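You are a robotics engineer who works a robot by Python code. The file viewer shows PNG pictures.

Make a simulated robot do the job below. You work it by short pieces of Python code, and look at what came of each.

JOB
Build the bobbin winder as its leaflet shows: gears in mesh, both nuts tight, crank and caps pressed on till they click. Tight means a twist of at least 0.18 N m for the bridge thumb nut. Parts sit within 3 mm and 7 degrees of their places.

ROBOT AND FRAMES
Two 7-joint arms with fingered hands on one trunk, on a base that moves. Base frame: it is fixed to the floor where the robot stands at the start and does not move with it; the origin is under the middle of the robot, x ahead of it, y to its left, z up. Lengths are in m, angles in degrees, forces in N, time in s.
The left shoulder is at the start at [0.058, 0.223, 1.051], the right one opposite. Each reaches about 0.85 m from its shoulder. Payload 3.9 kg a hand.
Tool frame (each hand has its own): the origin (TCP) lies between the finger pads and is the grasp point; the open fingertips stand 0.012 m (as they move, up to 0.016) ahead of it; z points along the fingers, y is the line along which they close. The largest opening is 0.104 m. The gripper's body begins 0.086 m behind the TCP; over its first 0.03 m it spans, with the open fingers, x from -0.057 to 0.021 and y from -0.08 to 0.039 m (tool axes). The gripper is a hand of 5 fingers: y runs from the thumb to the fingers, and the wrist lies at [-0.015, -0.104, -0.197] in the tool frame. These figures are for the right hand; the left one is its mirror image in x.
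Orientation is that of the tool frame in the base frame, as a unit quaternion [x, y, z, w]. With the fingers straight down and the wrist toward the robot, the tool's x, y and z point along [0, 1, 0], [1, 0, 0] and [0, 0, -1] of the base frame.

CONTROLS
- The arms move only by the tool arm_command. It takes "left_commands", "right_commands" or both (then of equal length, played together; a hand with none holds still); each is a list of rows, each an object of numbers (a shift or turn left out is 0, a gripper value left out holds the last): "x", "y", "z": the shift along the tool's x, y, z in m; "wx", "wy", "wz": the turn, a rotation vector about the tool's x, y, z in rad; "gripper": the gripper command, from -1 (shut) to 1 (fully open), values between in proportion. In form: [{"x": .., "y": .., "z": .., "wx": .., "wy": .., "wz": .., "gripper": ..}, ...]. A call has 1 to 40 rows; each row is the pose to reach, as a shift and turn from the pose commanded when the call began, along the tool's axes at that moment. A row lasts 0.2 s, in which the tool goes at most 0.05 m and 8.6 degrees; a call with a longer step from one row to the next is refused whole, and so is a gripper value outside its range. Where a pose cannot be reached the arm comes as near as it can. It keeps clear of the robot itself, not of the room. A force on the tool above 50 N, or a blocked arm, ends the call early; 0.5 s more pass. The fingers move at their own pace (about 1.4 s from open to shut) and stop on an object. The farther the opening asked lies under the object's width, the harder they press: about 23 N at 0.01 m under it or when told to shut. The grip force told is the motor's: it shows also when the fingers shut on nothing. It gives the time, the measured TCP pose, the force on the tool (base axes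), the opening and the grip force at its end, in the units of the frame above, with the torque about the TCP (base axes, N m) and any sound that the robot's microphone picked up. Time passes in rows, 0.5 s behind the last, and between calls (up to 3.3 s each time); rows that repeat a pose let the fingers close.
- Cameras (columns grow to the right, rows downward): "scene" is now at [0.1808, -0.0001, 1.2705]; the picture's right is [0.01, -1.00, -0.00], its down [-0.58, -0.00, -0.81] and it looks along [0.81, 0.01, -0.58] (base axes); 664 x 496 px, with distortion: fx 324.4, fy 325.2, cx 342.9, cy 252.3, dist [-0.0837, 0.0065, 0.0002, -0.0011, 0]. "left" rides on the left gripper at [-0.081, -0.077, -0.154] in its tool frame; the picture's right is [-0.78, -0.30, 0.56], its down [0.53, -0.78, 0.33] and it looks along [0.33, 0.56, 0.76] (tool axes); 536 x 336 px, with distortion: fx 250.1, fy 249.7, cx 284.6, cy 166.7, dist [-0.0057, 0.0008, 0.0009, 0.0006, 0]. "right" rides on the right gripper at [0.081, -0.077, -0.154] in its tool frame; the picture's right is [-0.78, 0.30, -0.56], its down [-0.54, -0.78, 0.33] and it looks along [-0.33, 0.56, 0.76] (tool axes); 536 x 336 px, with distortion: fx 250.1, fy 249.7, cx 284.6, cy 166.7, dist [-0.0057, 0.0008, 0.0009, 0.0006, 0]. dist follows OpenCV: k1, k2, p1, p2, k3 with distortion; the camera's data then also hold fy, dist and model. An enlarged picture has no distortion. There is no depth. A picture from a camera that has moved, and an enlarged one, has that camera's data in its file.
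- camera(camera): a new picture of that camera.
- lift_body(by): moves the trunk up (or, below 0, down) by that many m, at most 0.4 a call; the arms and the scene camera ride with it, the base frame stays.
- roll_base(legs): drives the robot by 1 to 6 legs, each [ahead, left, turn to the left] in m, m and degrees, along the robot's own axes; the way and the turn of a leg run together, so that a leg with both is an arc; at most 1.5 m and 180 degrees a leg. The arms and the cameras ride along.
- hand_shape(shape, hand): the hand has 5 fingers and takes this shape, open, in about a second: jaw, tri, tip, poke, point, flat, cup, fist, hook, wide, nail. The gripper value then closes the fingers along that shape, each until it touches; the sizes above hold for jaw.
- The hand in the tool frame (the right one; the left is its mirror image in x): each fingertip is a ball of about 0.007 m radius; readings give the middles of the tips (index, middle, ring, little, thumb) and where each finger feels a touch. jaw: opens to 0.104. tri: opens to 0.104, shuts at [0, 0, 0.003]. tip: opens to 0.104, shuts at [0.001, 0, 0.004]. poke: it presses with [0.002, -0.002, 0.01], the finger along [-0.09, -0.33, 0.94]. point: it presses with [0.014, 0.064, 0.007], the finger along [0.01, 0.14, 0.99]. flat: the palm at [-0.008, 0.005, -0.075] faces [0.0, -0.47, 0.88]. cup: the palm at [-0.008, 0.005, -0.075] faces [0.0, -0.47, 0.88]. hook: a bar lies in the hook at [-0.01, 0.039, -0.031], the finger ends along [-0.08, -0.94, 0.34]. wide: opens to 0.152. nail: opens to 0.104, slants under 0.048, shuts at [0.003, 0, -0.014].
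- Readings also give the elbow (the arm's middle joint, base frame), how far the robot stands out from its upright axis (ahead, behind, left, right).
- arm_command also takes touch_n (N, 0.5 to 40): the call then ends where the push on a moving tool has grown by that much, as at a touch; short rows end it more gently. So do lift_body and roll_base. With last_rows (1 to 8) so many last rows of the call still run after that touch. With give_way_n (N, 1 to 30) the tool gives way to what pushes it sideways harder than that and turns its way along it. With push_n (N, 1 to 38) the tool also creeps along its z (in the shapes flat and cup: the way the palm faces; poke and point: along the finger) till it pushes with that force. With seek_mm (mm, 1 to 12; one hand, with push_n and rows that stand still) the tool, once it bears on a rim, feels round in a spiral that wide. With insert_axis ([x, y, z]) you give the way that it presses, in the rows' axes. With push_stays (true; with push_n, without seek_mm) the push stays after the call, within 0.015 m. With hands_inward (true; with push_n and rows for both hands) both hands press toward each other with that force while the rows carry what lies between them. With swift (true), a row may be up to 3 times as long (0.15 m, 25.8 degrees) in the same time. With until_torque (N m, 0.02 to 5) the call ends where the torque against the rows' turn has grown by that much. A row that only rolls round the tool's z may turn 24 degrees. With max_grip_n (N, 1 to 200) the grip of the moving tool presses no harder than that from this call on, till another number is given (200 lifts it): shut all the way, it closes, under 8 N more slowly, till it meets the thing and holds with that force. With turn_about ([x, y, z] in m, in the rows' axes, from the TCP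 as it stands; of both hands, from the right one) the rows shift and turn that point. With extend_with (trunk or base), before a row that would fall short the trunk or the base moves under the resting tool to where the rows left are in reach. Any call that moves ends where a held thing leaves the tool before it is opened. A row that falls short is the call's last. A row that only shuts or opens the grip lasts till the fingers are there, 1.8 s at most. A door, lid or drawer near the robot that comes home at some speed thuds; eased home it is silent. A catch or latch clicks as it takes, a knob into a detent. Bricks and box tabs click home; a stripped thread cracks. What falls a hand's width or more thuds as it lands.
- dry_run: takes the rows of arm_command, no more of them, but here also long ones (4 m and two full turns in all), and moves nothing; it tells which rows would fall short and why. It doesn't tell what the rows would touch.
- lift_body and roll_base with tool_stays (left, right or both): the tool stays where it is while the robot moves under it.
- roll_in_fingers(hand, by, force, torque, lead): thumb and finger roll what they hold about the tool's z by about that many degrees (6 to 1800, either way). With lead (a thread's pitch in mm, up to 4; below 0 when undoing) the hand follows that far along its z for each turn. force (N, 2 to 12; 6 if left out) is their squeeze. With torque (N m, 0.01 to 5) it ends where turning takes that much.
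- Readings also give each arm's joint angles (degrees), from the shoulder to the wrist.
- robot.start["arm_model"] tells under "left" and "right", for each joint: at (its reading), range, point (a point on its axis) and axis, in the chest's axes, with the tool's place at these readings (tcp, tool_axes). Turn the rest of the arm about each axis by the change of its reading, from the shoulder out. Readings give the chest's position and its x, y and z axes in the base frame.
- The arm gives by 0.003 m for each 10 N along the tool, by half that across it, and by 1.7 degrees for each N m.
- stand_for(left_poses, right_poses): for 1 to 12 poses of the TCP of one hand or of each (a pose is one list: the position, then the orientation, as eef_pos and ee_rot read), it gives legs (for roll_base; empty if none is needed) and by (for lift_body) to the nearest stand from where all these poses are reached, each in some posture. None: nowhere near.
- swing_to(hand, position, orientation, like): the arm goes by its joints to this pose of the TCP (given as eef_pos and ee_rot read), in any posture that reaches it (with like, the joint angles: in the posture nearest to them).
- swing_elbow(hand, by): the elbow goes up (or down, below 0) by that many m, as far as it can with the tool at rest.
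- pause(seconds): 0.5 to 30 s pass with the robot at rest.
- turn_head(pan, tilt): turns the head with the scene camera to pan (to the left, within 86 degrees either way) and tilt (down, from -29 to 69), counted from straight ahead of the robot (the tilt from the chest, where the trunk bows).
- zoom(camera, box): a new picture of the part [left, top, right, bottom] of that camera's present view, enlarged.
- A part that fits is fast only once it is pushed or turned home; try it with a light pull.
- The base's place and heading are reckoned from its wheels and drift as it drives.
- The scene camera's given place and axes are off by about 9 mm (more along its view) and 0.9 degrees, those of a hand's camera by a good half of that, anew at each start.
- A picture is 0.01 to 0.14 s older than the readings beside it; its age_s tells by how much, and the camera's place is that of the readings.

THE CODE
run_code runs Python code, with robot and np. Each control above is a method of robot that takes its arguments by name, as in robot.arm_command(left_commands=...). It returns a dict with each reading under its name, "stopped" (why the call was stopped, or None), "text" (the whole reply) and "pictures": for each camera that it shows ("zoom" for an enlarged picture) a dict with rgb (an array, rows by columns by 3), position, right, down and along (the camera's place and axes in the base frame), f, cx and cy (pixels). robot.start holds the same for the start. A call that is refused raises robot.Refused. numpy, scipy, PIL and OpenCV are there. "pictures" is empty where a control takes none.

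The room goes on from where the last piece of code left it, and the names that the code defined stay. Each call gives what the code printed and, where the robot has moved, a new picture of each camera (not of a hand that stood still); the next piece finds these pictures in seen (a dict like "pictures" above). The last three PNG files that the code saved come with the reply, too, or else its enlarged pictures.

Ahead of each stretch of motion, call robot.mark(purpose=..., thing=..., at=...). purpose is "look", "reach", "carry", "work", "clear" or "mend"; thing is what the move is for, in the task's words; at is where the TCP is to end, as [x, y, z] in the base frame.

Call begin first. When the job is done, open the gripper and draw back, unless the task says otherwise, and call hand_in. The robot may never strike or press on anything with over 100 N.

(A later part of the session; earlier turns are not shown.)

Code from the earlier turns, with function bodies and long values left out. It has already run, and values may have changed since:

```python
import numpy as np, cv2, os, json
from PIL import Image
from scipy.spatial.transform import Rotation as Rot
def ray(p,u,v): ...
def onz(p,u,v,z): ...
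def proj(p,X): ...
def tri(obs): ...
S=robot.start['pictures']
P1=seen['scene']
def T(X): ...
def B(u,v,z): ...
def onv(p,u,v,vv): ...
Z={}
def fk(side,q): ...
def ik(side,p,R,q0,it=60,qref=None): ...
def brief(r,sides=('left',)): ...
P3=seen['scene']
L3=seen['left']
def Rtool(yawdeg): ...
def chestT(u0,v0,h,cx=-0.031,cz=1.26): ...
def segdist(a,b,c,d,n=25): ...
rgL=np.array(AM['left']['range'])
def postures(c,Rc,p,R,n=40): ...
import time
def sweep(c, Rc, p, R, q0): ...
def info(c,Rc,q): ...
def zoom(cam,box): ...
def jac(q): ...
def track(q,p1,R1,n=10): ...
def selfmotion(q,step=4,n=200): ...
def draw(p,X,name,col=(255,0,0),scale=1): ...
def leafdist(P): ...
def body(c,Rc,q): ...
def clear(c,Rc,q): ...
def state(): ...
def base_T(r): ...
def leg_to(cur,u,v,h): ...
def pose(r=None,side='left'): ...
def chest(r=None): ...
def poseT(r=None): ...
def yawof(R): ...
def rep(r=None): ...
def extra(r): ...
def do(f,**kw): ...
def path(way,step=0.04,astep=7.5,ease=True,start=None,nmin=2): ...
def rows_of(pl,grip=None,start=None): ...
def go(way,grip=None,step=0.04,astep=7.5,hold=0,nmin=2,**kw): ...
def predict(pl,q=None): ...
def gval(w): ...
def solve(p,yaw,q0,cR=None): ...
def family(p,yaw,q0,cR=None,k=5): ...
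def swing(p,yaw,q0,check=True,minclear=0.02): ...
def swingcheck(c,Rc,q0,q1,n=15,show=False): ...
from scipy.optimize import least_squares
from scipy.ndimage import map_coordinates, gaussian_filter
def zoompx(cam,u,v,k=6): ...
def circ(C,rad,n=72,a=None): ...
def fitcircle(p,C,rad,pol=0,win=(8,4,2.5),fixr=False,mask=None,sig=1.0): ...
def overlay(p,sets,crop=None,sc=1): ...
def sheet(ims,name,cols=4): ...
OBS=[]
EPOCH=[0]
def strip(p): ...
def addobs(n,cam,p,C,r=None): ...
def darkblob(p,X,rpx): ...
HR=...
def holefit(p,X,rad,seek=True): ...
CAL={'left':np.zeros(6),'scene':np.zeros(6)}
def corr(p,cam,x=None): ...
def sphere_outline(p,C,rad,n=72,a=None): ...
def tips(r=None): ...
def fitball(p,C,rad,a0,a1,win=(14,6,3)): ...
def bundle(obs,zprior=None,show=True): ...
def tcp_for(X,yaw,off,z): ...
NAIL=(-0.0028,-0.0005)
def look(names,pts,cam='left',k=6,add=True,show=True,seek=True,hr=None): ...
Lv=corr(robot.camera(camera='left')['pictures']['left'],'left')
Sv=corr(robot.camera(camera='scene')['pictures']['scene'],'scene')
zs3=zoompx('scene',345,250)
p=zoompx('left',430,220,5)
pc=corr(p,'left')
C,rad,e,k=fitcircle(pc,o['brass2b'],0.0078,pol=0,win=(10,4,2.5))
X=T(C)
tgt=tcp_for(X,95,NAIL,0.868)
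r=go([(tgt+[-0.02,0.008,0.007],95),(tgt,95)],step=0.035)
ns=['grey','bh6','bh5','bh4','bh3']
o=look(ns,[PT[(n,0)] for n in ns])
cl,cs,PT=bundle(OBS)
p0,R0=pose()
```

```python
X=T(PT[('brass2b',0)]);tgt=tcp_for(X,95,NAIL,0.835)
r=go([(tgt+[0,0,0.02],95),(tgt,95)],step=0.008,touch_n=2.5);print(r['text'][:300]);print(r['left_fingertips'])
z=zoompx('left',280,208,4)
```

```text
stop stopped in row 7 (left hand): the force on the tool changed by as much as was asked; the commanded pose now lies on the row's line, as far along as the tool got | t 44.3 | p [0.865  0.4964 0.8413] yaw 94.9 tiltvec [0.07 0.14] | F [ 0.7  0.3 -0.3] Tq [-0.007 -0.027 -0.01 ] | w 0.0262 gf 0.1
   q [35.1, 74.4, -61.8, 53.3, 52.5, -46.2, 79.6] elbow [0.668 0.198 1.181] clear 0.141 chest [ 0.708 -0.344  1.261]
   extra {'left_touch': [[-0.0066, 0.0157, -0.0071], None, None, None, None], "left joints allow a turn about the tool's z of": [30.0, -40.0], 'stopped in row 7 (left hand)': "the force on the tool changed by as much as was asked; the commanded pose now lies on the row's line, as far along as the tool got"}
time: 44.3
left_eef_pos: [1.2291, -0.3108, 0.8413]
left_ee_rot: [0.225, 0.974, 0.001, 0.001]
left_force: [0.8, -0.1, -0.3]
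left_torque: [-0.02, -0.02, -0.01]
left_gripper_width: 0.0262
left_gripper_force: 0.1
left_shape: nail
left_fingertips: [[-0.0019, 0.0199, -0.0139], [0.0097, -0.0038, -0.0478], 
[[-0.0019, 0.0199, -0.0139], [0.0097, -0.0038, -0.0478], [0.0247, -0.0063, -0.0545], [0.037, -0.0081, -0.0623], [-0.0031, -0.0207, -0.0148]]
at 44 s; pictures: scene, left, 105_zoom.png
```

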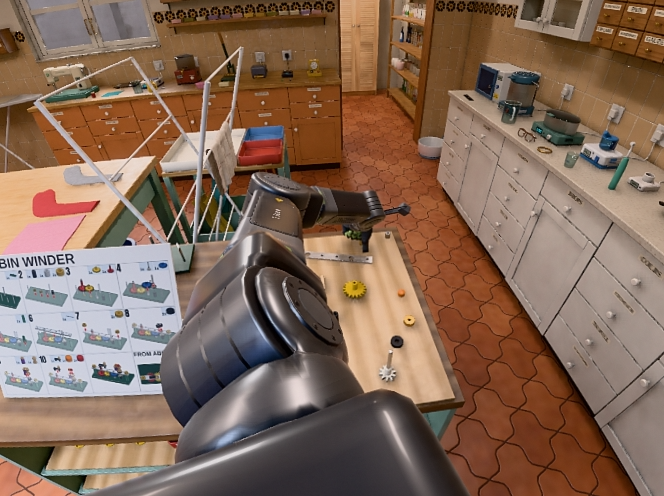

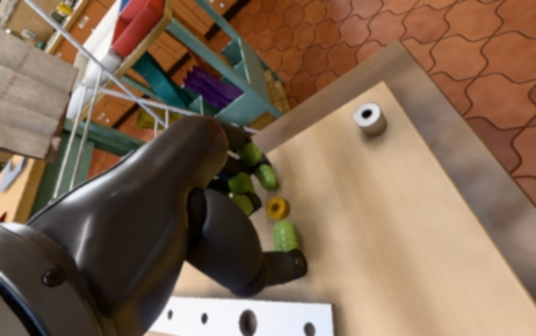

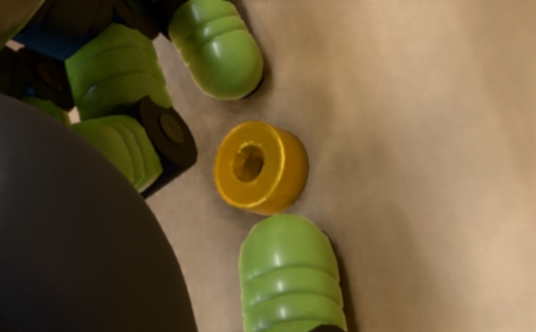

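```python
ZT=0.8484
r=do('arm_command',left_commands=[{'gripper':-1}]*2,max_grip_n=6,push_n=2);print(r['left_fingertips'])
G0=state();za=zoompx('left',280,208,5)
robot.mark(purpose='carry',thing='brass spacer',at=list(B(0.19,0.47,0.87)))
r=do('arm_command',left_commands=[{'z':-0.008*i} for i in (1,2,3)]+[{'z':-0.04},{'z':-0.06}]);print(r['left_fingertips'])
zb=zoompx('left',280,208,5)
```

```text
stop None | t 46.2 | p [0.8646 0.4954 0.8417] yaw 95.1 tiltvec [0.07 0.14] | F [-0.5 -0.3  1.9] Tq [ 0.005 -0.009  0.03 ] | w 0.0108 gf 4.3
   q [35.0, 74.4, -61.8, 53.4, 52.5, -46.2, 79.7] elbow [0.669 0.2   1.182] clear 0.14 chest [ 0.706 -0.345  1.26 ]
   extra {'left_mean force': [-0.01, -0.27, 1.58], 'left_touch': [[-0.003, 0.0092, -0.01], None, None, None, [-0.0012, -0.0096, -0.0121]], 'right_mean force': [-0.07, 0.19, -0.09], "left joints allow a turn about the tool's z of": [30.0, -40.0]}
[[-0.004, 0.0121, -0.0131], [0.0092, -0.0039, -0.055], [0.0255, -0.0061, -0.0622], [0.0354, -0.007, -0.0677], [-0.0022, -0.0148, -0.0156]]
stop None | t 48.5 | p [0.8667 0.4957 0.9014] yaw 95.1 tiltvec [ 0.11 -0.33] | F [-0.3 -0.2  0. ] Tq [ 0.021 -0.034  0.   ] | w 0.0101 gf 3.5
   q [37.4, 80.8, -59.0, 61.5, 54.7, -53.0, 77.4] elbow [0.649 0.204 1.211] clear 0.132 chest [ 0.707 -0.345  1.26 ]
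   extra {'left_touch': [[-0.0015, 0.0074, -0.0099], None, None, None, [0.0001, -0.0086, -0.0106]], "left joints allow a turn about the tool's z of": [30.0, -50.0]}
[[-0.0027, 0.012, -0.0128], [0.0092, -0.0031, -0.0542], [0.0253, -0.0064, -0.0611], [0.0371, -0.0069, -0.0686], [-0.0022, -0.0148, -0.0156]]
at 48 s; pictures: scene, left, 108_zoom.png, 110_zoom.png
```

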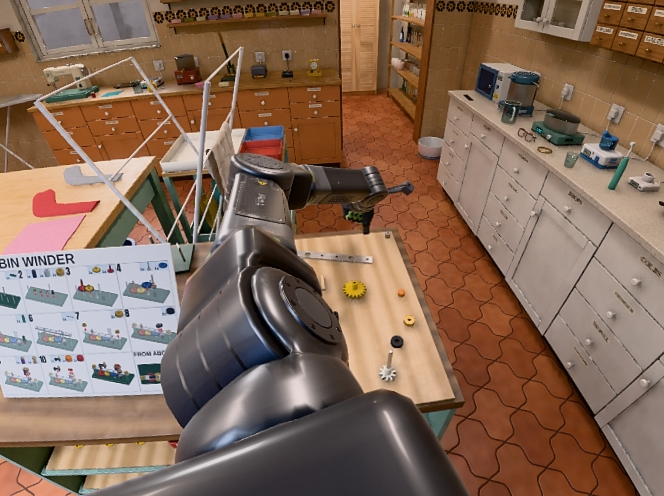

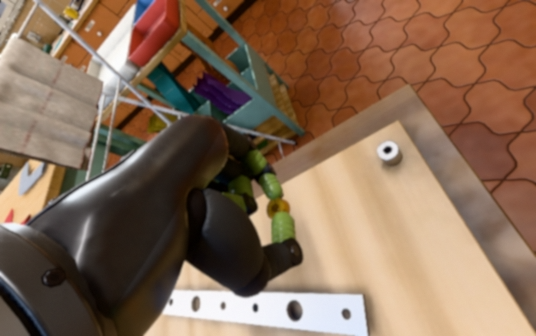

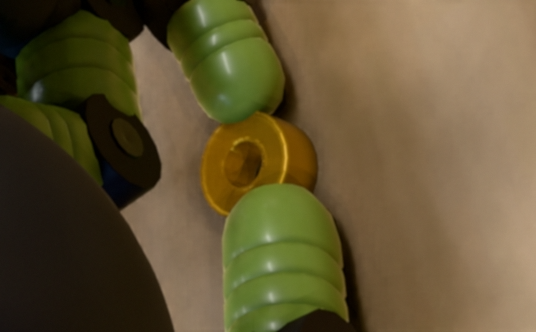

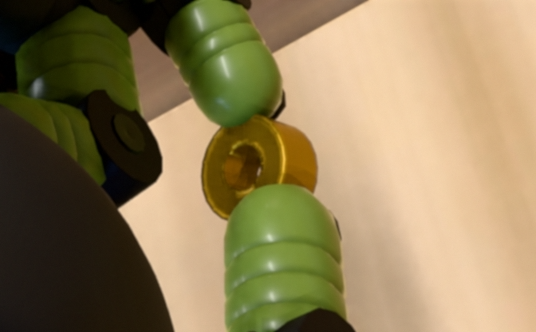

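```python
def toolcam(p,r=None,cam='left'):
    """the corrected picture data in the tool frame"""
    q=corr(p,cam);p0,R0=pose(r)
    if cam=='left':
        A=np.array([[-0.78,-0.30,0.56],[0.53,-0.78,0.33],[0.33,0.56,0.76]])
    q['position']=R0.T@(q['position']-p0)
    for k in('right','down','along'): q[k]=R0.T@q[k]
    return q
def axis_frame(tx,ty,up):
    R=Rot.from_rotvec([tx,ty,0]).as_matrix();return R@np.array([1.,0,0]),R@np.array([0,1.,0]),R@np.array([0,0,up])
def model_pts(x,model,cam,up):
    """x: origin (3) and tilt (2). model: ('c',h,r,side) circles or ('s',h0,h1,r) sides. Gives points and tangent points"""
    e1,e2,ax=axis_frame(x[3],x[4],up);P=[];Q=[]
    d=cam-x[:3];a0=np.arctan2(d@e2,d@e1);dh=np.hypot(d@e1,d@e2)
    for m in model:
        if m[0]=='c':
            _,h,r_,side=m
            a={'all':np.linspace(0,2*np.pi,60,endpoint=False),'near':np.linspace(-1.35,1.35,30),'far':np.pi+np.linspace(-1.45,1.45,30)}[side]+a0
            f=lambda a:x[:3]+ax*h+r_*(np.cos(a)[:,None]*e1+np.sin(a)[:,None]*e2)
            P.append(f(a));Q.append(f(a+0.01))
        else:
            _,h0,h1,r_=m;b=np.arccos(min(1,r_/dh));hs=np.linspace(h0,h1,max(6,int(abs(h1-h0)/0.0008)))
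            for sg in(1,-1):
                o=x[:3]+r_*(np.cos(a0+sg*b)*e1+np.sin(a0+sg*b)*e2);P.append(o+hs[:,None]*ax);Q.append(o+(hs[:,None]+1e-4)*ax)
    return np.vstack(P),np.vstack(Q)
def fingermask(rgb,dark=True,grow=7):
    a=rgb.astype(float);R_,G_,B_=a[...,0],a[...,1],a[...,2]
    m=(G_>R_*1.04)&(G_>B_*1.45)
    if dark: m|=(a.max(2)<38)
    m=cv2.morphologyEx(m.astype(np.uint8),cv2.MORPH_OPEN,np.ones((5,5),np.uint8))
    return cv2.dilate(m,np.ones((grow,grow),np.uint8))>0
def fitpart(views,x0,model,up=-1,sig=(5e-3,5e-3,5e-3,0.5,0.5),win=(10,6,3,2.5),masks=None,xp=None,name='a.png',half=150,sc=2):
    """views: picture data in one frame. Gives origin, tilt, sd"""
    x=np.array(x0,float);xp=np.array(x0 if xp is None else xp,float);sig=np.array(sig)
    ims=[np.stack([gaussian_filter(p['rgb'][:,:,i].astype(float),1.0) for i in range(3)],2) for p in views]
    masks=masks or [fingermask(p['rgb']) for p in views]
    for w in win:
        D=[]
        for p,im,mk in zip(views,ims,masks):
            P3,Q3=model_pts(x,model,p['position'],up);P=proj(p,P3);t=proj(p,Q3)-P;N=np.stack([t[:,1],-t[:,0]],1);N/=np.linalg.norm(N,axis=1)[:,None]
            s=np.arange(-w,w+.01,0.25);Q=P[:,None]+N[:,None]*s[None,:,None]
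            I=np.stack([map_coordinates(im[:,:,i],[Q[...,1],Q[...,0]],order=1,mode='nearest') for i in range(3)],2)
            g=np.linalg.norm(np.gradient(I,axis=1),axis=2)*np.exp(-0.5*(s/(1.2*w))**2);j=g.argmax(1);E=P+N*s[j][:,None]
            inb=(P[:,0]>2)&(P[:,1]>2)&(P[:,0]<im.shape[1]-3)&(P[:,1]<im.shape[0]-3)
            ok=inb&(j>0)&(j<len(s)-1)&(g.max(1)>0.5)&(map_coordinates(mk.astype(float),[P[:,1],P[:,0]],order=0,mode='nearest')<0.5)
            D.append((p,E,N,ok))
        def res(x):
            return np.concatenate([((proj(p,model_pts(x,model,p['position'],up)[0])-E)*N).sum(1)[ok] for p,E,N,ok in D])
        wgt=np.ones(len(res(x)))
        for it in range(4):
            o=least_squares(lambda x:np.r_[res(x)*wgt/2.0,(x-xp)/sig],x,x_scale=[1e-3]*3+[0.1]*2);x=o.x;e=res(x);wgt=1/np.sqrt(1+(e/max(0.8,w/4))**2)
    sd=np.sqrt(np.diag(np.linalg.inv(o.jac.T@o.jac)))
    print('fit',(x[:3]*1e3).round(1),'tilt',np.degrees(x[3:]).round(1),'sd',(sd[:3]*1e3).round(1),np.degrees(sd[3:]).round(1),'med px',np.median(np.abs(e)).round(2),len(e))
    if name:
        out=[]
        for p,E,N,ok in D:
            P3=model_pts(x,model,p['position'],up)[0]
            out.append(overlay(p,[P3[ok],P3[~ok]] if (~ok).any() else [P3],crop=(P3.mean(0),half),sc=sc))
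        sheet(out,name)
    return x
def tube(r_,h,hole=None):
    m=[('c',h,r_,'all'),('c',0,r_,'near'),('s',0.0005,h-0.0005,r_)]
    return m+([('c',h,hole,'all')] if hole else [])
M_BRASS=tube(0.0078,0.008)
x=fitpart([toolcam(zb)],[-0.002,-0.0005,-0.0067,0,0],M_BRASS,sig=(5e-3,5e-3,1e-3,.5,.5),half=90,sc=3)
x0=fitpart([toolcam(z,G0)],[-0.002,-0.0005,-0.0071,0,0],M_BRASS,sig=(5e-3,5e-3,1e-3,.5,.5),half=90,sc=3,name='b.png')
```

```text
fit [-3.3 -2.9 -6.4] tilt [ 1.4 -5.4] sd [0.4 0.4 0.7] [1.6 0.8] med px 0.24 59
fit [-3.2 -0.8 -6.8] tilt [-0.5 -0. ] sd [0.4 0.4 0.6] [1.  0.9] med px 0.21 101
at 48 s; pictures: a.png, b.png
```

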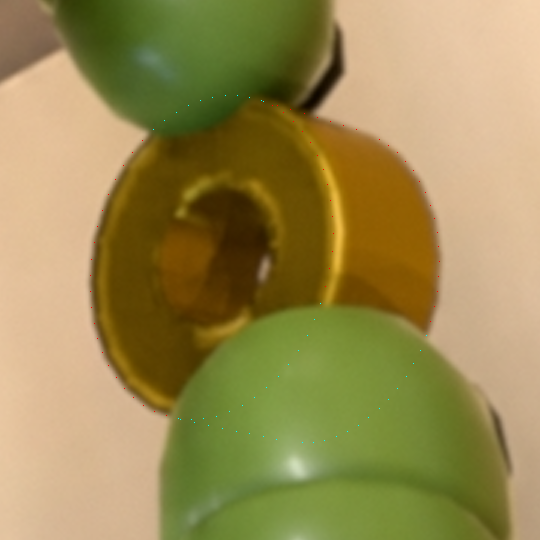

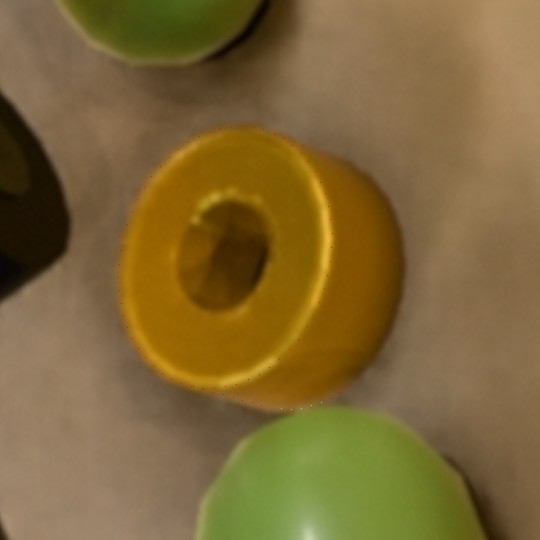

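```python
print([f for f in sorted(os.listdir('pics')) if f.startswith('004')])
im=Image.open('pics/004_zoom.png');print(im.info.keys(),im.size)
print({k:str(v)[:400] for k,v in im.info.items()})
```

```text
['004_zoom.json', '004_zoom.png']
dict_keys([]) (664, 498)
{}
at 48 s; pictures: none, as the robot has not moved
```

```python
def load(n):
    j=json.load(open(f'pics/{n}.json'));p={k:(np.array(v) if isinstance(v,list) else v) for k,v in j.items()};p['rgb']=np.array(Image.open(f'pics/{n}.png').convert('RGB'));return p
z4=load('004_zoom');print(strip(z4))
a=corr(z4,'scene');b=corr(Z['plateL'],'left')
O0=np.array([0.233,-0.29,0]);U0=np.array([0.841,-0.541,0]);V0=np.array([0.541,0.841,0])
T0=lambda X:np.array([(X-O0)@U0,(X-O0)@V0,X[2]])
tops={1:((293.5,268),(419,256)),2:((340.5,259),(401,213)),3:((377.5,185),(390.5,153)),4:((411,142),(379,108)),5:((440.5,128),(367.5,80.5)),6:((472.5,48),(358,16)),7:((310,101),(292,127))}
feet={1:((298.5,378),(411,284)),2:((341.5,319),(397.5,233)),3:((377,270),(387,188)),4:((409.5,225),(376,147)),5:((439,185),(366.5,109)),6:((468.5,145),(357,70)),7:((313.5,199),(299,167))}
PIN0={}
for k in tops:
    X,e=tri([(a,*tops[k][0]),(b,*tops[k][1])]);Y,f=tri([(a,*feet[k][0]),(b,*feet[k][1])]);PIN0[k]=(T0(X),T0(Y));print(k,T0(X),e,T0(Y),f,round(X[2]-Y[2],4))
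for n,p1,p2 in [('NL',(137,351),(294,318)),('FL',(362,430),(486,301)),('NR',(356,104),(263,92)),('FR',(541,147),(407,41))]:
    X,e=tri([(a,*p1),(b,*p2)]);print(n,T0(X),e)
cS=lambda p:corr(p,'scene');cL=lambda p:corr(p,'left')
X,e=tri([(cS(S['scene']),541,128),(cS(P1),60,37),(cS(P3),424,125)]);print('leaf TR',T0(X),e)
X,e=tri([(cS(P3),318,163),(cL(L3),282,148),(cS(S['scene']),476,235)]);print('leaf TL',T0(X),e)
X,e=tri([(cS(S['scene']),229,328),(cL(S['left']),396,258)]);print('corner NL',T0(X),e)
print('corner NR',T0(onz(cS(P1),307,338,0.843)))
print('rack',[T0(tri([(cS(S['scene']),*p),(cS(P3),*q)])[0]) for p,q in [((363,9),(347,45)),((190,20),(238,62))]])
Sv=cS(robot.camera(camera='scene')['pictures']['scene'])
print('now: edge',T(onz(Sv,464,401,0.843)),T(onz(Sv,10,445,0.843)),T(onz(Sv,397,230,0.843)),'leaflet top',T(onz(Sv,5,255,1.11)),T(onz(Sv,150,246,1.11)))
```

```text
{'position': array([ 0.1808, -0.0001,  1.2705]), 'right': array([ 0.0125, -0.9999, -0.0033]), 'down': array([-0.5795, -0.0046, -0.8149]), 'along': array([ 0.8149,  0.0121, -0.5795]), 'f': 1233.8, 'cx': 323.4, 'cy': 200.0, 'age_s': 0.041}
1 [0.1291 0.4626 0.9202] [0.0009, 0.0009] [0.1316 0.4624 0.8537] [0.0009, 0.0009] 0.0666
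2 [0.1747 0.4678 0.8924] [0.0004, 0.0004] [0.1758 0.4678 0.8543] [0.0001, 0.0001] 0.0381
3 [0.2164 0.4728 0.9086] [0.0002, 0.0002] [0.2172 0.4727 0.8548] [0.0003, 0.0003] 0.0538
4 [0.2577 0.4778 0.9092] [0.0002, 0.0002] [0.259  0.4781 0.8547] [0.0001, 0.0001] 0.0544
5 [0.2994 0.4832 0.8933] [0.0002, 0.0002] [0.3007 0.4832 0.8544] [0.0001, 0.0001] 0.0389
6 [0.3429 0.4883 0.9208] [0.0003, 0.0003] [0.3468 0.4888 0.8539] [0.0001, 0.0001] 0.0669
7 [0.2496 0.5349 0.9197] [0.0002, 0.0002] [0.2518 0.5357 0.8547] [0.0001, 0.0001] 0.065
NL [0.105  0.5395 0.8527] [0.0, 0.0]
FL [0.1195 0.4215 0.8516] [0.0008, 0.0008]
NR [0.3471 0.5677 0.857 ] [0.0004, 0.0004]
FR [0.3653 0.4515 0.8542] [0.001, 0.001]
leaf TR [0.4657 0.2431 1.1064] [0.0019, 0.0021, 0.0006]
leaf TL [0.0452 0.25   1.1082] [0.0003, 0.0002, 0.0002]
corner NL [-0.0108  0.5899  0.8337] [0.0006, 0.0006]
corner NR [-0.0088  0.0129  0.843 ]
rack [array([0.4898, 0.6282, 1.2928]), array([0.08  , 0.6473, 1.2833])]
now: edge [ 0.9892 -0.0004  0.843 ] [ 0.1131 -0.0053  0.843 ] [0.9904 0.5569 0.843 ] leaflet top [0.1439 0.2376 1.11  ] [0.4355 0.2234 1.11  ]
at 48 s; pictures: none, as the robot has not moved
```

```python
LEAF=np.array([[0.04,0.085,0.845],[0.468,0.085,0.845],[0.04,0.233,1.109]])
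def onplane(p,u,v,ax,val):
    o,r_=ray(p,u,v);return o+r_*(val-o[ax])/r_[ax]
zc=zoompx('left',250,190,3.5);tc=toolcam(zc)
zh=zoompx('scene',360,215,6);th=toolcam(zh,cam='scene')
print('joint disc',[onplane(toolcam(zb),125,135,0,x_) for x_ in (0.0,0.003)],'corner',onplane(toolcam(zb),160,165,0,0.002),onplane(toolcam(zb),122,205,0,0.017))
print(th['position'])
```

```text
joint disc [array([ 0.    , -0.0015, -0.0362]), array([ 0.003 ,  0.0013, -0.032 ])] corner [ 0.002  -0.0029 -0.0272] [ 0.017   0.0008 -0.0175]
[ 0.197  -0.7345 -0.5559]
at 48 s; pictures: 113_zoom.png, 114_zoom.png
```

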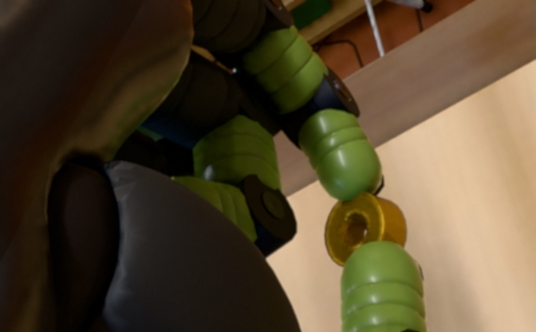

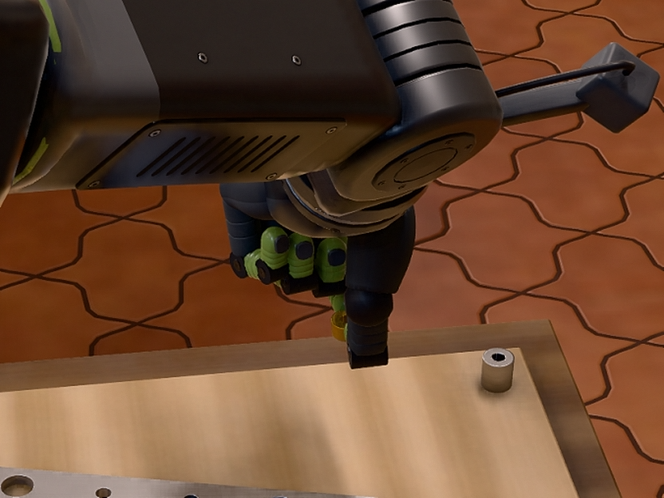

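```python
PIN={k:np.array([PIN0[k][0][0]+0.001,PIN0[k][0][1]-0.012,PIN0[k][0][2]]) for k in PIN0}
def best(cR,p,yaw,n=14,minmg=8,cond=None):
    c,Rc=cR;R=Rtool(yaw) if np.isscalar(yaw) else yaw;res=[]
    for q0 in ([10,105,-95,70,80,25,95],[10,105,-95,70,65,-30,95],[-40,120,-40,80,70,-30,100],[90,60,-110,70,60,-50,80],[60,30,-20,70,30,-60,30]):
        q,e=ik('left',Rc.T@(np.array(p)-c),Rc.T@R,q0,it=80)
        if e>1e-3 or any(np.abs(q-x[2]).max()<8 for x in res): continue
        for qq in selfmotion(q,7,n):
            mg=np.minimum(qq-rgL[:,0],rgL[:,1]-qq).min()
            if mg>=minmg and body(c,Rc,qq)[3][3][2]>1.1 and abs(qq[5])>12 and (cond is None or cond(qq)): res.append((min(clear(c,Rc,qq).values()),mg,qq))
    res.sort(key=lambda x:-x[0]);return res
t0=time.time()
for u0,h in [(0.36,12),(0.42,15),(0.48,15)]:
    cR=chestT(u0,-0.335,h);print('stand',u0,h,(cR[0]+cR[1]@np.array([0.039,0.2243,0])).round(3))
    for n,p,yaw in [('pin2',(*PIN[2][:2],0.87),62),('pin3',(*PIN[3][:2],0.88),62),('pin3',(*PIN[3][:2],0.88),125),('pin1',(*PIN[1][:2],0.895),125),('brass1',(0.58,0.415,0.841),100)]:
        b_=best(cR,p,yaw);print('  ',n,yaw,(b_[0][0],b_[0][2].round(0)) if b_ else None)
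print(time.time()-t0)
```

```text
stand 0.36 12 [ 0.321 -0.114  1.26 ]
   pin2 62 (0.044, array([  24.,   99., -129.,   62.,   83.,   38.,   67.]))
   pin3 62 (0.055, array([  -2.,  102., -101.,   67.,   87.,   35.,   66.]))
   pin3 125 (0.054, array([-13., 107., -74.,  77.,  75., -19., 128.]))
   pin1 125 (0.051, array([-55., 110., -69.,  76., 112.,  12., 112.]))
   brass1 100 (0.001, array([  84.,   71., -129.,   68.,   59.,  -52.,  111.]))
stand 0.42 15 [ 0.37  -0.116  1.26 ]
   pin2 62 (0.035, array([  21.,   93., -137.,   52.,   88.,   48.,   72.]))
   pin3 62 (0.049, array([  13.,   99., -116.,   59.,   79.,   38.,   71.]))
   pin3 125 (0.052, array([-16., 106., -76.,  74.,  75., -12., 126.]))
   pin1 125 (0.049, array([-48., 105., -74.,  71., 101.,  13., 117.]))
   brass1 100 (0.002, array([  85.,   76., -129.,   75.,   54.,  -52.,  112.]))
stand 0.48 15 [ 0.43  -0.116  1.26 ]
   pin2 62 (0.015, array([-55.,  81., -73.,  36.,  91.,  56.,  80.]))
   pin3 62 (0.037, array([   8.,   90., -134.,   48.,   94.,   54.,   75.]))
   pin3 125 (0.047, array([  24.,  105., -111.,   69.,   80.,  -12.,  110.]))
   pin1 125 (0.045, array([  -2.,   99., -115.,   62.,   81.,   12.,  128.]))
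   brass1 100 (0.003, array([  84.,   85., -127.,   81.,   48.,  -50.,  112.]))
3.252439498901367
at 48 s; pictures: none, as the robot has not moved
```

```python
def Rheld(yaw,x): return Rtool(yaw)@Rot.from_rotvec([x[3],x[4],0]).as_matrix().T
def tcp_held(X,yaw,x):
    R=Rheld(yaw,x);return np.array(X,float)-R@x[:3],R
def shifted(du,dv=0):
    c,Rc=chest();return c+np.array([du,dv,0]),Rc
def trackT(cR,q,p,R,n=12):
    c,Rc=cR;return track(np.array(q,float),Rc.T@(np.array(p)-c),Rc.T@R,n)
HELD=x.copy()
du=0.38-base_T(state())[0];cR=shifted(du);print(du)
plow,R=tcp_held([*PIN[2][:2],0.876],62,HELD);phov,_=tcp_held([*PIN[2][:2],0.95],62,HELD)
b_=best(cR,plow,R);print([(a[0],a[2].round(0)) for a in b_[:3]])
qlow=b_[0][2];qh=trackT(cR,qlow,phov,R);print(qh.round(0),clear(*cR,qh))
c,Rc=chest();print(swingcheck(c,Rc,state()['left_joint angles'],qh,show=True))
```

```text
-0.35696201513584314
[(0.039, array([-23.,  99., -87.,  64.,  97.,  38.,  57.])), (0.039, array([-29.,  99., -83.,  64.,  98.,  39.,  58.])), (0.039, array([-34.,  99., -79.,  64.,  99.,  40.,  58.]))]
[-25. 109. -92.  72.  96.  44.  62.] {'upper': 0.174, 'fore': 0.075, 'hand': 0.082, 'cam': 0.078, 'fing': 0.225}
   0.0 [0.864 0.496 0.9  ] tilt 0 elbow [0.65 0.2  1.21] 0.149 upper
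   0.07 [0.842 0.493 0.879] tilt 1 elbow [0.64 0.2  1.22] 0.142 upper
   0.14 [0.818 0.489 0.86 ] tilt 2 elbow [0.63 0.2  1.22] 0.138 upper
   0.21 [0.791 0.484 0.846] tilt 2 elbow [0.62 0.2  1.23] 0.136 upper
   0.29 [0.764 0.48  0.835] tilt 3 elbow [0.61 0.2  1.24] 0.137 upper
   0.36 [0.736 0.475 0.828] tilt 4 elbow [0.61 0.2  1.25] 0.137 fore
   0.43 [0.708 0.47  0.825] tilt 4 elbow [0.6  0.2  1.26] 0.13 fore
   0.5 [0.679 0.466 0.826] tilt 4 elbow [0.6  0.2  1.27] 0.123 fore
   0.57 [0.652 0.463 0.832] tilt 4 elbow [0.6  0.2  1.28] 0.114 fore
   0.64 [0.626 0.46  0.842] tilt 4 elbow [0.6  0.2  1.29] 0.104 fore
   0.71 [0.601 0.458 0.855] tilt 4 elbow [0.61 0.2  1.3 ] 0.095 fore
   0.79 [0.579 0.458 0.873] tilt 3 elbow [0.61 0.2  1.31] 0.086 fore
   0.86 [0.56  0.458 0.893] tilt 4 elbow [0.62 0.2  1.32] 0.08 fore
   0.93 [0.543 0.459 0.917] tilt 4 elbow [0.63 0.2  1.33] 0.078 fore
   1.0 [0.531 0.46  0.944] tilt 6 elbow [0.64 0.2  1.34] 0.081 fore
0.078
at 48 s; pictures: none, as the robot has not moved
```

```python
def simulate(pl,q=None,cR=None,show=False):
    c,Rc=cR or chest();q=np.array(state()['left_joint angles'] if q is None else q,float);m=9;mx=0
    for p,R in pl:
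        qn=track(q,Rc.T@(p-c),Rc.T@R,4);mx=max(mx,np.abs(qn-q).max());q=qn;cl=min(clear(c,Rc,q).values());m=min(m,cl)
        if show: print('  ',p.round(3),q.round(0),body(c,Rc,q)[3][3].round(2),cl)
    return q,m,round(mx,1)
ph=phov-np.array([du,0,0])
pl=path([((0.80,0.49,0.945),90),(ph,R)]);q1,m,mx=simulate(pl,show=True)
print('at plate stand',clear(*cR,q1))
for qq in selfmotion(q1,5,40)[::4]: print('    ',qq.round(0),body(*cR,qq)[3][3].round(2),min(clear(*cR,qq).values()),'low:',min(clear(*cR,trackT(cR,qq,plow,R)).values()),trackT(cR,qq,plow,R).round(0))
```

```text
[0.852 0.495 0.915] [ 36.  85. -59.  65.  57. -52.  77.] [0.63 0.2  1.23] 0.145
   [0.822 0.492 0.939] [ 34.  93. -61.  71.  61. -48.  76.] [0.61 0.2  1.26] 0.149
   [0.789 0.489 0.945] [ 31.  99. -66.  75.  65. -41.  75.] [0.59 0.19 1.29] 0.162
   [0.756 0.486 0.945] [ 29. 103. -71.  78.  68. -32.  74.] [0.58 0.19 1.31] 0.17
   [0.721 0.482 0.945] [ 28. 107. -77.  80.  70. -23.  71.] [0.57 0.18 1.33] 0.165
   [0.686 0.478 0.945] [ 27. 111. -83.  80.  73. -14.  67.] [0.56 0.17 1.35] 0.152
   [0.65  0.474 0.945] [ 21. 113. -87.  80.  84.  -3.  56.] [0.57 0.17 1.36] 0.136
   [0.612 0.47  0.945] [  48.  116. -104.   79.  108.   -9.   16.] [0.51 0.15 1.34] 0.096
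   [0.573 0.465 0.944] [  69.  121. -113.   76.  113.  -16.   -5.] [0.47 0.12 1.31] 0.062
   [0.545 0.462 0.944] [  79.  126. -115.   73.  115.  -21.  -18.] [0.44 0.1  1.29] 0.046
   [0.531 0.46  0.944] [  83.  127. -115.   72.  116.  -24.  -24.] [0.44 0.09 1.27] 0.04
at plate stand {'upper': 0.155, 'fore': 0.04, 'hand': 0.082, 'cam': 0.078, 'fing': 0.225}
     [  63.  122. -117.   72.  162.  -15.  -54.] [0.11 0.12 1.32] 0.058 low: 0.008 [  84.  118. -135.   64.  163.  -13.  -60.]
     [  69.  123. -117.   72.  147.  -17.  -43.] [0.1  0.11 1.31] 0.054 low: 0.002 [  88.  120. -134.   64.  147.  -14.  -49.]
     [  75.  125. -116.   72.  131.  -20.  -32.] [0.09 0.11 1.3 ] 0.048 low: -0.006 [  93.  122. -132.   64.  132.  -17.  -39.]
     [  83.  127. -115.   72.  116.  -24.  -24.] [0.08 0.09 1.27] 0.04 low: -0.016 [  99.  125. -130.   64.  117.  -21.  -31.]
     [  93.  130. -113.   72.  102.  -31.  -19.] [0.07 0.08 1.24] 0.026 low: -0.031 [ 106.  128. -126.   64.  103.  -26.  -25.]
     [ 104.  133. -109.   72.   89.  -40.  -17.] [0.07 0.07 1.2 ] 0.008 low: -0.046 [ 115.  132. -121.   64.   89.  -34.  -24.]
     [ 117.  136. -105.   72.   77.  -50.  -19.] [0.07 0.06 1.16] -0.013 low: -0.041 [ 126.  136. -115.   64.   77.  -43.  -25.]
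     [ 129.  138. -100.   72.   67.  -59.  -23.] [0.1  0.06 1.11] -0.034 low: -0.041 [ 136.  139. -108.   64.   66.  -51.  -29.]
     [141. 139. -94.  72.  56. -68. -28.] [0.13 0.07 1.08] -0.047 low: -0.046 [ 147.  141. -100.   64.   56.  -59.  -34.]
     [153. 139. -89.  72.  45. -75. -35.] [0.16 0.07 1.05] -0.043 low: -0.042 [157. 142. -93.  64.  45. -66. -41.]
     [165. 138. -83.  72.  34. -82. -43.] [0.21 0.09 1.04] -0.042 low: -0.044 [167. 142. -85.  64.  34. -72. -48.]
at 48 s; pictures: none, as the robot has not moved
```

```python
pl=path([((0.82,0.49,0.945),90),((0.69,0.475,0.975),78)]);q1,m,mx=simulate(pl);print(q1.round(0),m,mx)
qlow=[a for a in b_ if a[2][0]>-5][0];print(qlow);qlow=qlow[2]
qh=trackT(cR,qlow,phov,R);c,Rc=chest();print(qh.round(0));swingcheck(c,Rc,q1,qh,n=7,show=True)
r=do('arm_command',left_commands=rows_of(pl))
def zmin_swing(q0,q1):
    c,Rc=chest();return min(body(c,Rc,np.array(q0)+(np.array(q1)-q0)*s)[1][2] for s in np.linspace(0,1,15))
zm=zmin_swing(r['left_joint angles'],qh);print(zm)
if zm>0.92 and r['stopped'] is None: r=swing(ph,R,qh,check=False)
```

```text
[ 32. 114. -83.  82.  87. -18.  52.] 0.146 8.1
(0.038, np.float64(40.2094421873324), array([   4.2214,   99.3907, -106.7906,   63.7608,   89.7429,   33.661 ,   56.9051]))
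[   2.  111. -104.   72.   83.   34.   63.]
   0.0 [0.69  0.475 0.975] tilt 0 elbow [0.55 0.16 1.36] 0.16 fore
   0.17 [0.664 0.48  0.959] tilt 2 elbow [0.55 0.17 1.36] 0.145 fore
   0.33 [0.637 0.482 0.948] tilt 4 elbow [0.56 0.17 1.36] 0.129 fore
   0.5 [0.61  0.482 0.941] tilt 5 elbow [0.57 0.17 1.36] 0.112 fore
   0.67 [0.583 0.478 0.938] tilt 6 elbow [0.58 0.18 1.36] 0.097 fore
   0.83 [0.556 0.47  0.939] tilt 6 elbow [0.59 0.18 1.36] 0.085 fore
   1.0 [0.531 0.46  0.944] tilt 6 elbow [0.59 0.18 1.36] 0.078 fore
stop None | t 50.3 | p [0.6882 0.4761 0.9763] yaw 78.3 tiltvec [-0.04  0.23] | F [ 0.1 -0.3  0.1] Tq [-0.012  0.039 -0.04 ] | w 0.0101 gf 2.9
   q [32.6, 113.9, -83.5, 81.6, 85.9, -17.9, 53.0] elbow [0.55  0.159 1.361] clear 0.159 chest [ 0.706 -0.344  1.262]
   extra {'left_touch': [[-0.0012, 0.0066, -0.011], None, None, None, [0.0, -0.0089, -0.012]], "left joints allow a turn about the tool's z of": [0.0, -120.0]}
0.9399244906031956
Traceback (most recent call last):
  File "code47", line 9, in <module>
    if zm>0.92 and r['stopped'] is None: r=swing(ph,R,qh,check=False)
                                           ~~~~~^^^^^^^^^^^^^^^^^^^^^
  File "code25", line 6, in swing
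    return do('swing_to',hand='left',position=[float(a) for a in B(*p)],orientation=[float(a) for a in Rot.from_matrix(RT@R).as_quat()],like=[float(a) for a in q])
  File "code23", line 18, in do
    r=getattr(robot,f)(**kw);LAST['r']=r;rep(r);extra(r);return r
Refused: it found no way there; nothing moved
at 50 s; pictures: scene, left
```

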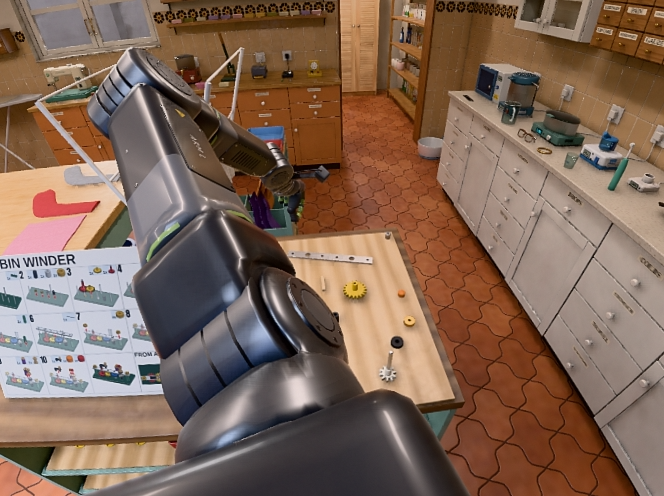

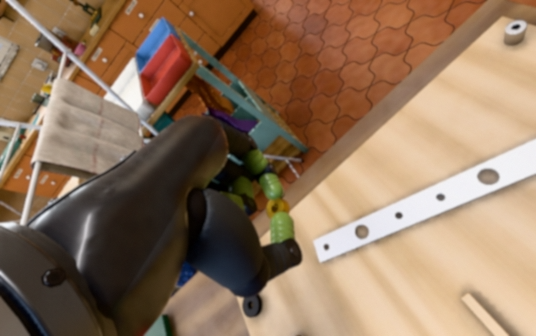

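```python
for yaw in (62,75,90,120):
    pl=path([(ph,yaw)]);print(yaw,robot.dry_run(left_commands=rows_of(pl))['text'].split('\n')[0]);print('   ',simulate(pl))
print(solve(ph,R,qh))
```

```text
62 every row is in reach
    (array([  88.9513,  126.9346, -115.0886,   65.6376,  121.2433,  -32.5079,  -30.4629]), 0.039, np.float64(18.9))
75 every row is in reach
    (array([  75.4849,  124.8539, -115.8733,   72.1973,  114.8836,  -20.6552,   -3.6397]), 0.05, np.float64(12.4))
90 every row is in reach
    (array([  46.613 ,  118.6477, -111.2752,   77.4114,  101.0033,   -7.3849,   42.0214]), 0.072, np.float64(5.7))
120 every row is in reach
    (array([ 34.7351, 115.3758, -99.9686,  80.1726,  73.0213, -27.3194, 100.1423]), 0.103, np.float64(11.4))
(array([   2.12  ,  110.327 , -103.7995,   71.5296,   82.8263,   33.826 ,   62.1245]), np.float64(5.804583960769741e-05))
at 50 s; pictures: scene
```

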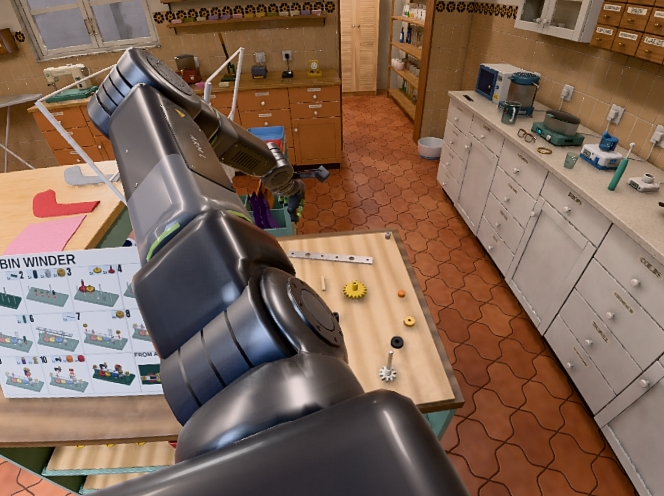

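```python
done=False
for dp in ([0,0,0.035],[0.04,0,0.035],[0.09,0.01,0.04]):
    p_=ph+dp;q_=trackT(chest(),qh,p_,R)
    try:
        print(dp,q_.round(0),zmin_swing(state()['left_joint angles'],q_))
        r=swing(p_,R,q_,check=False);done=True;break
    except robot.Refused as e: print('refused',e)
```

```text
[0, 0, 0.035] [   0.  115. -103.   74.   80.   35.   66.] 0.9591472209216153
refused it found no way there; nothing moved
[0.04, 0, 0.035] [ -1. 117. -95.  78.  79.  28.  65.] 0.9661960812480814
refused it found no way there; nothing moved
[0.09, 0.01, 0.04] [ -4. 119. -85.  80.  76.  21.  68.] 0.9753498185364673
refused it found no way there; nothing moved
at 50 s; pictures: scene
```

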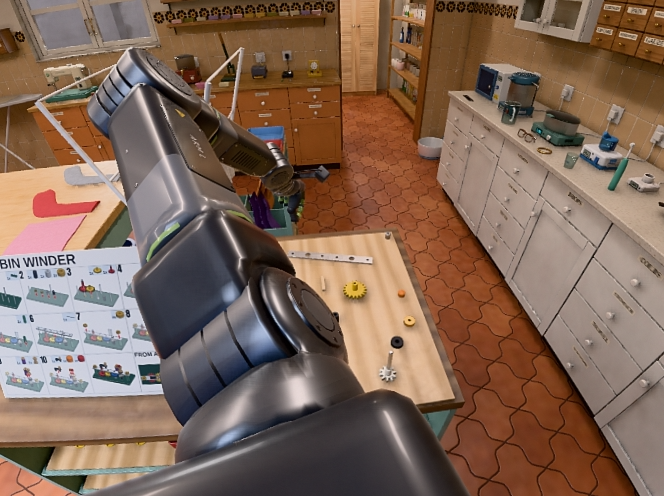

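```python
u_now=base_T(state())[0]
for u0 in (0.22,0.28,0.34):
  for yaw in (98,106):
    du=u0-u_now;cR=shifted(du)
    plow,R=tcp_held([*PIN[2][:2],0.878],yaw,HELD);phov,_=tcp_held([*PIN[2][:2],0.95],yaw,HELD)
    q1,m,mx=simulate(path([(phov-[du,0,0],R)]));q2=trackT(cR,q1,plow,R)
    print(u0,yaw,q1.round(0),min(clear(*cR,q1).values()),'| low',q2.round(0),clear(*cR,q2))
```

```text
0.22 98 [ 32. 109. -80.  87.  58. -41.  93.] 0.064 | low [ 31. 100. -85.  80.  51. -36. 103.] {'upper': 0.128, 'fore': 0.031, 'hand': 0.075, 'cam': 0.149, 'fing': 0.254}
0.22 106 [ 32. 107. -77.  86.  60. -48.  97.] 0.065 | low [ 29.  98. -82.  79.  55. -43. 105.] {'upper': 0.122, 'fore': 0.032, 'hand': 0.077, 'cam': 0.162, 'fing': 0.254}
0.28 98 [ 34. 113. -89.  87.  58. -31.  94.] 0.063 | low [ 36. 103. -98.  80.  48. -28. 107.] {'upper': 0.143, 'fore': 0.031, 'hand': 0.075, 'cam': 0.149, 'fing': 0.254}
0.28 106 [ 33. 112. -86.  86.  61. -38.  98.] 0.066 | low [ 32. 102. -93.  79.  54. -34. 108.] {'upper': 0.14, 'fore': 0.033, 'hand': 0.077, 'cam': 0.162, 'fing': 0.254}
0.34 98 [ 38. 116. -99.  84.  59. -23.  92.] 0.063 | low [  46.  107. -113.   78.   45.  -21.  107.] {'upper': 0.149, 'fore': 0.028, 'hand': 0.075, 'cam': 0.149, 'fing': 0.254}
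0.34 106 [ 35. 115. -96.  84.  62. -29.  96.] 0.065 | low [  38.  105. -106.   77.   52.  -25.  110.] {'upper': 0.149, 'fore': 0.032, 'hand': 0.077, 'cam': 0.162, 'fing': 0.254}
at 50 s; pictures: none, as the robot has not moved
```

```python
def drive(du,dv=0):
    u,v,h=base_T(state());cR=chest()
    m=min(min(clear(cR[0]+np.array([du,dv,0])*s,cR[1],state()['left_joint angles']).values()) for s in np.linspace(0,1,12))
    assert m>0.025,m
    r=do('roll_base',legs=[leg_to((u,v,h),u+du,v+dv,h)]);EPOCH[0]+=1;print('   base',np.round(base_T(r),4),'min clear',m);return r
du=0.30-u_now
phov,R=tcp_held([*PIN[2][:2],0.955],104,HELD)
r=go([(phov-[du,0,0],R)])
r=drive(du)
```

```text
stop None | t 51.9 | p [0.6076 0.4571 0.9495] yaw 104.1 tiltvec [-5.59  0.03] | F [-0.3  0.9  0. ] Tq [-0.007  0.031 -0.02 ] | w 0.0091 gf 4.6
   q [32.7, 114.2, -89.5, 86.2, 61.7, -32.9, 95.6] elbow [0.546 0.162 1.361] clear 0.136 chest [ 0.706 -0.344  1.262]
   extra {'left_touch': [[-0.0008, 0.0065, -0.0101], None, None, None, [0.0007, -0.0094, -0.01]], "left joints allow a turn about the tool's z of": [110.0, -100.0]}
stop None | t 55.0 | p [0.1646 0.4564 0.949 ] yaw 104.2 tiltvec [-5.76 -0.17] | F [ 0.3  0.1 -0.9] Tq [ 0.033  0.043 -0.01 ] | w 0.009 gf 4.3
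   q [32.6, 114.1, -89.4, 86.2, 61.7, -33.1, 95.4] elbow [0.103 0.16  1.359] clear 0.067 chest [ 0.268 -0.345  1.262]
   extra {'left_touch': [[-0.0006, 0.0064, -0.0102], None, None, None, [-0.001, -0.0089, -0.0099]]}
   base [ 0.2933 -0.3328 15.65  ] min clear 0.068
at 55 s; pictures: scene, right, left
```

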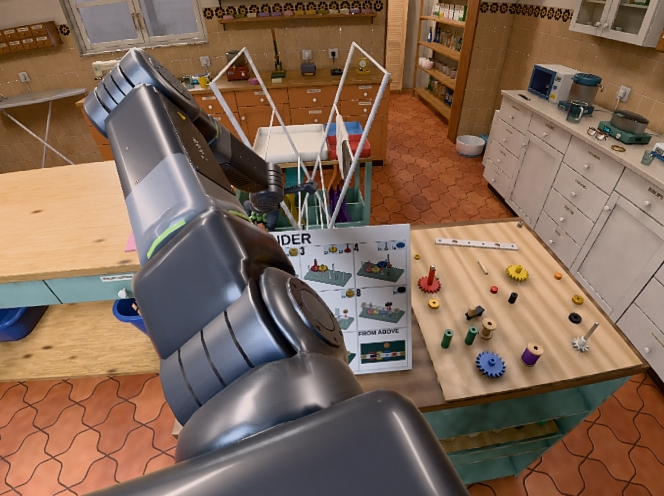

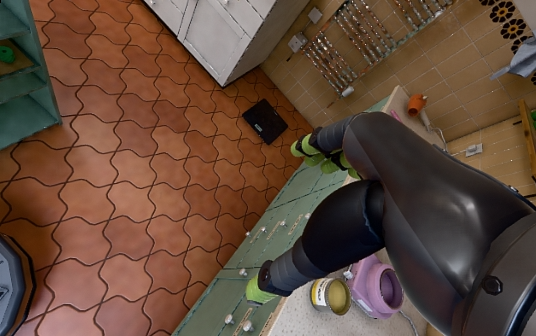

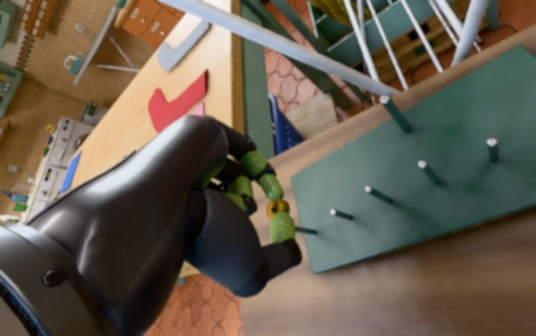

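```python
Lv=robot.camera(camera='left')['pictures']['left'];Lc=corr(Lv,'left')
ptop={2:(334,212),3:(368,189),4:(422,164),5:(491,143),7:(384,99)};pfoot={2:(352,218),3:(390,201),4:(439,182),5:(494,160),7:(408,130)}
ZP={}
for k in ptop:
    ZP[k]=zoompx('left',(ptop[k][0]+pfoot[k][0])/2,(ptop[k][1]+pfoot[k][1])/2);print(k,T(onz(Lc,*ptop[k],PIN[k][2])),T(onz(Lc,*pfoot[k],0.854)),PIN[k])
zb=zoompx('left',280,208,6)
sheet([ZP[k]['rgb'] for k in ZP]+[zb['rgb']],'a.png',2)
```

```text
2 [0.1801 0.4615 0.8924] [0.1791 0.4619 0.854 ] [0.1757 0.4558 0.8924]
3 [0.2207 0.4664 0.9086] [0.2196 0.4679 0.854 ] [0.2174 0.4608 0.9086]
4 [0.2619 0.4712 0.9092] [0.2629 0.472  0.854 ] [0.2587 0.4658 0.9092]
5 [0.3026 0.4756 0.8933] [0.3032 0.4764 0.854 ] [0.3004 0.4712 0.8933]
7 [0.2549 0.528  0.9197] [0.2553 0.5298 0.854 ] [0.2506 0.5229 0.9197]
at 55 s; pictures: a.png
```

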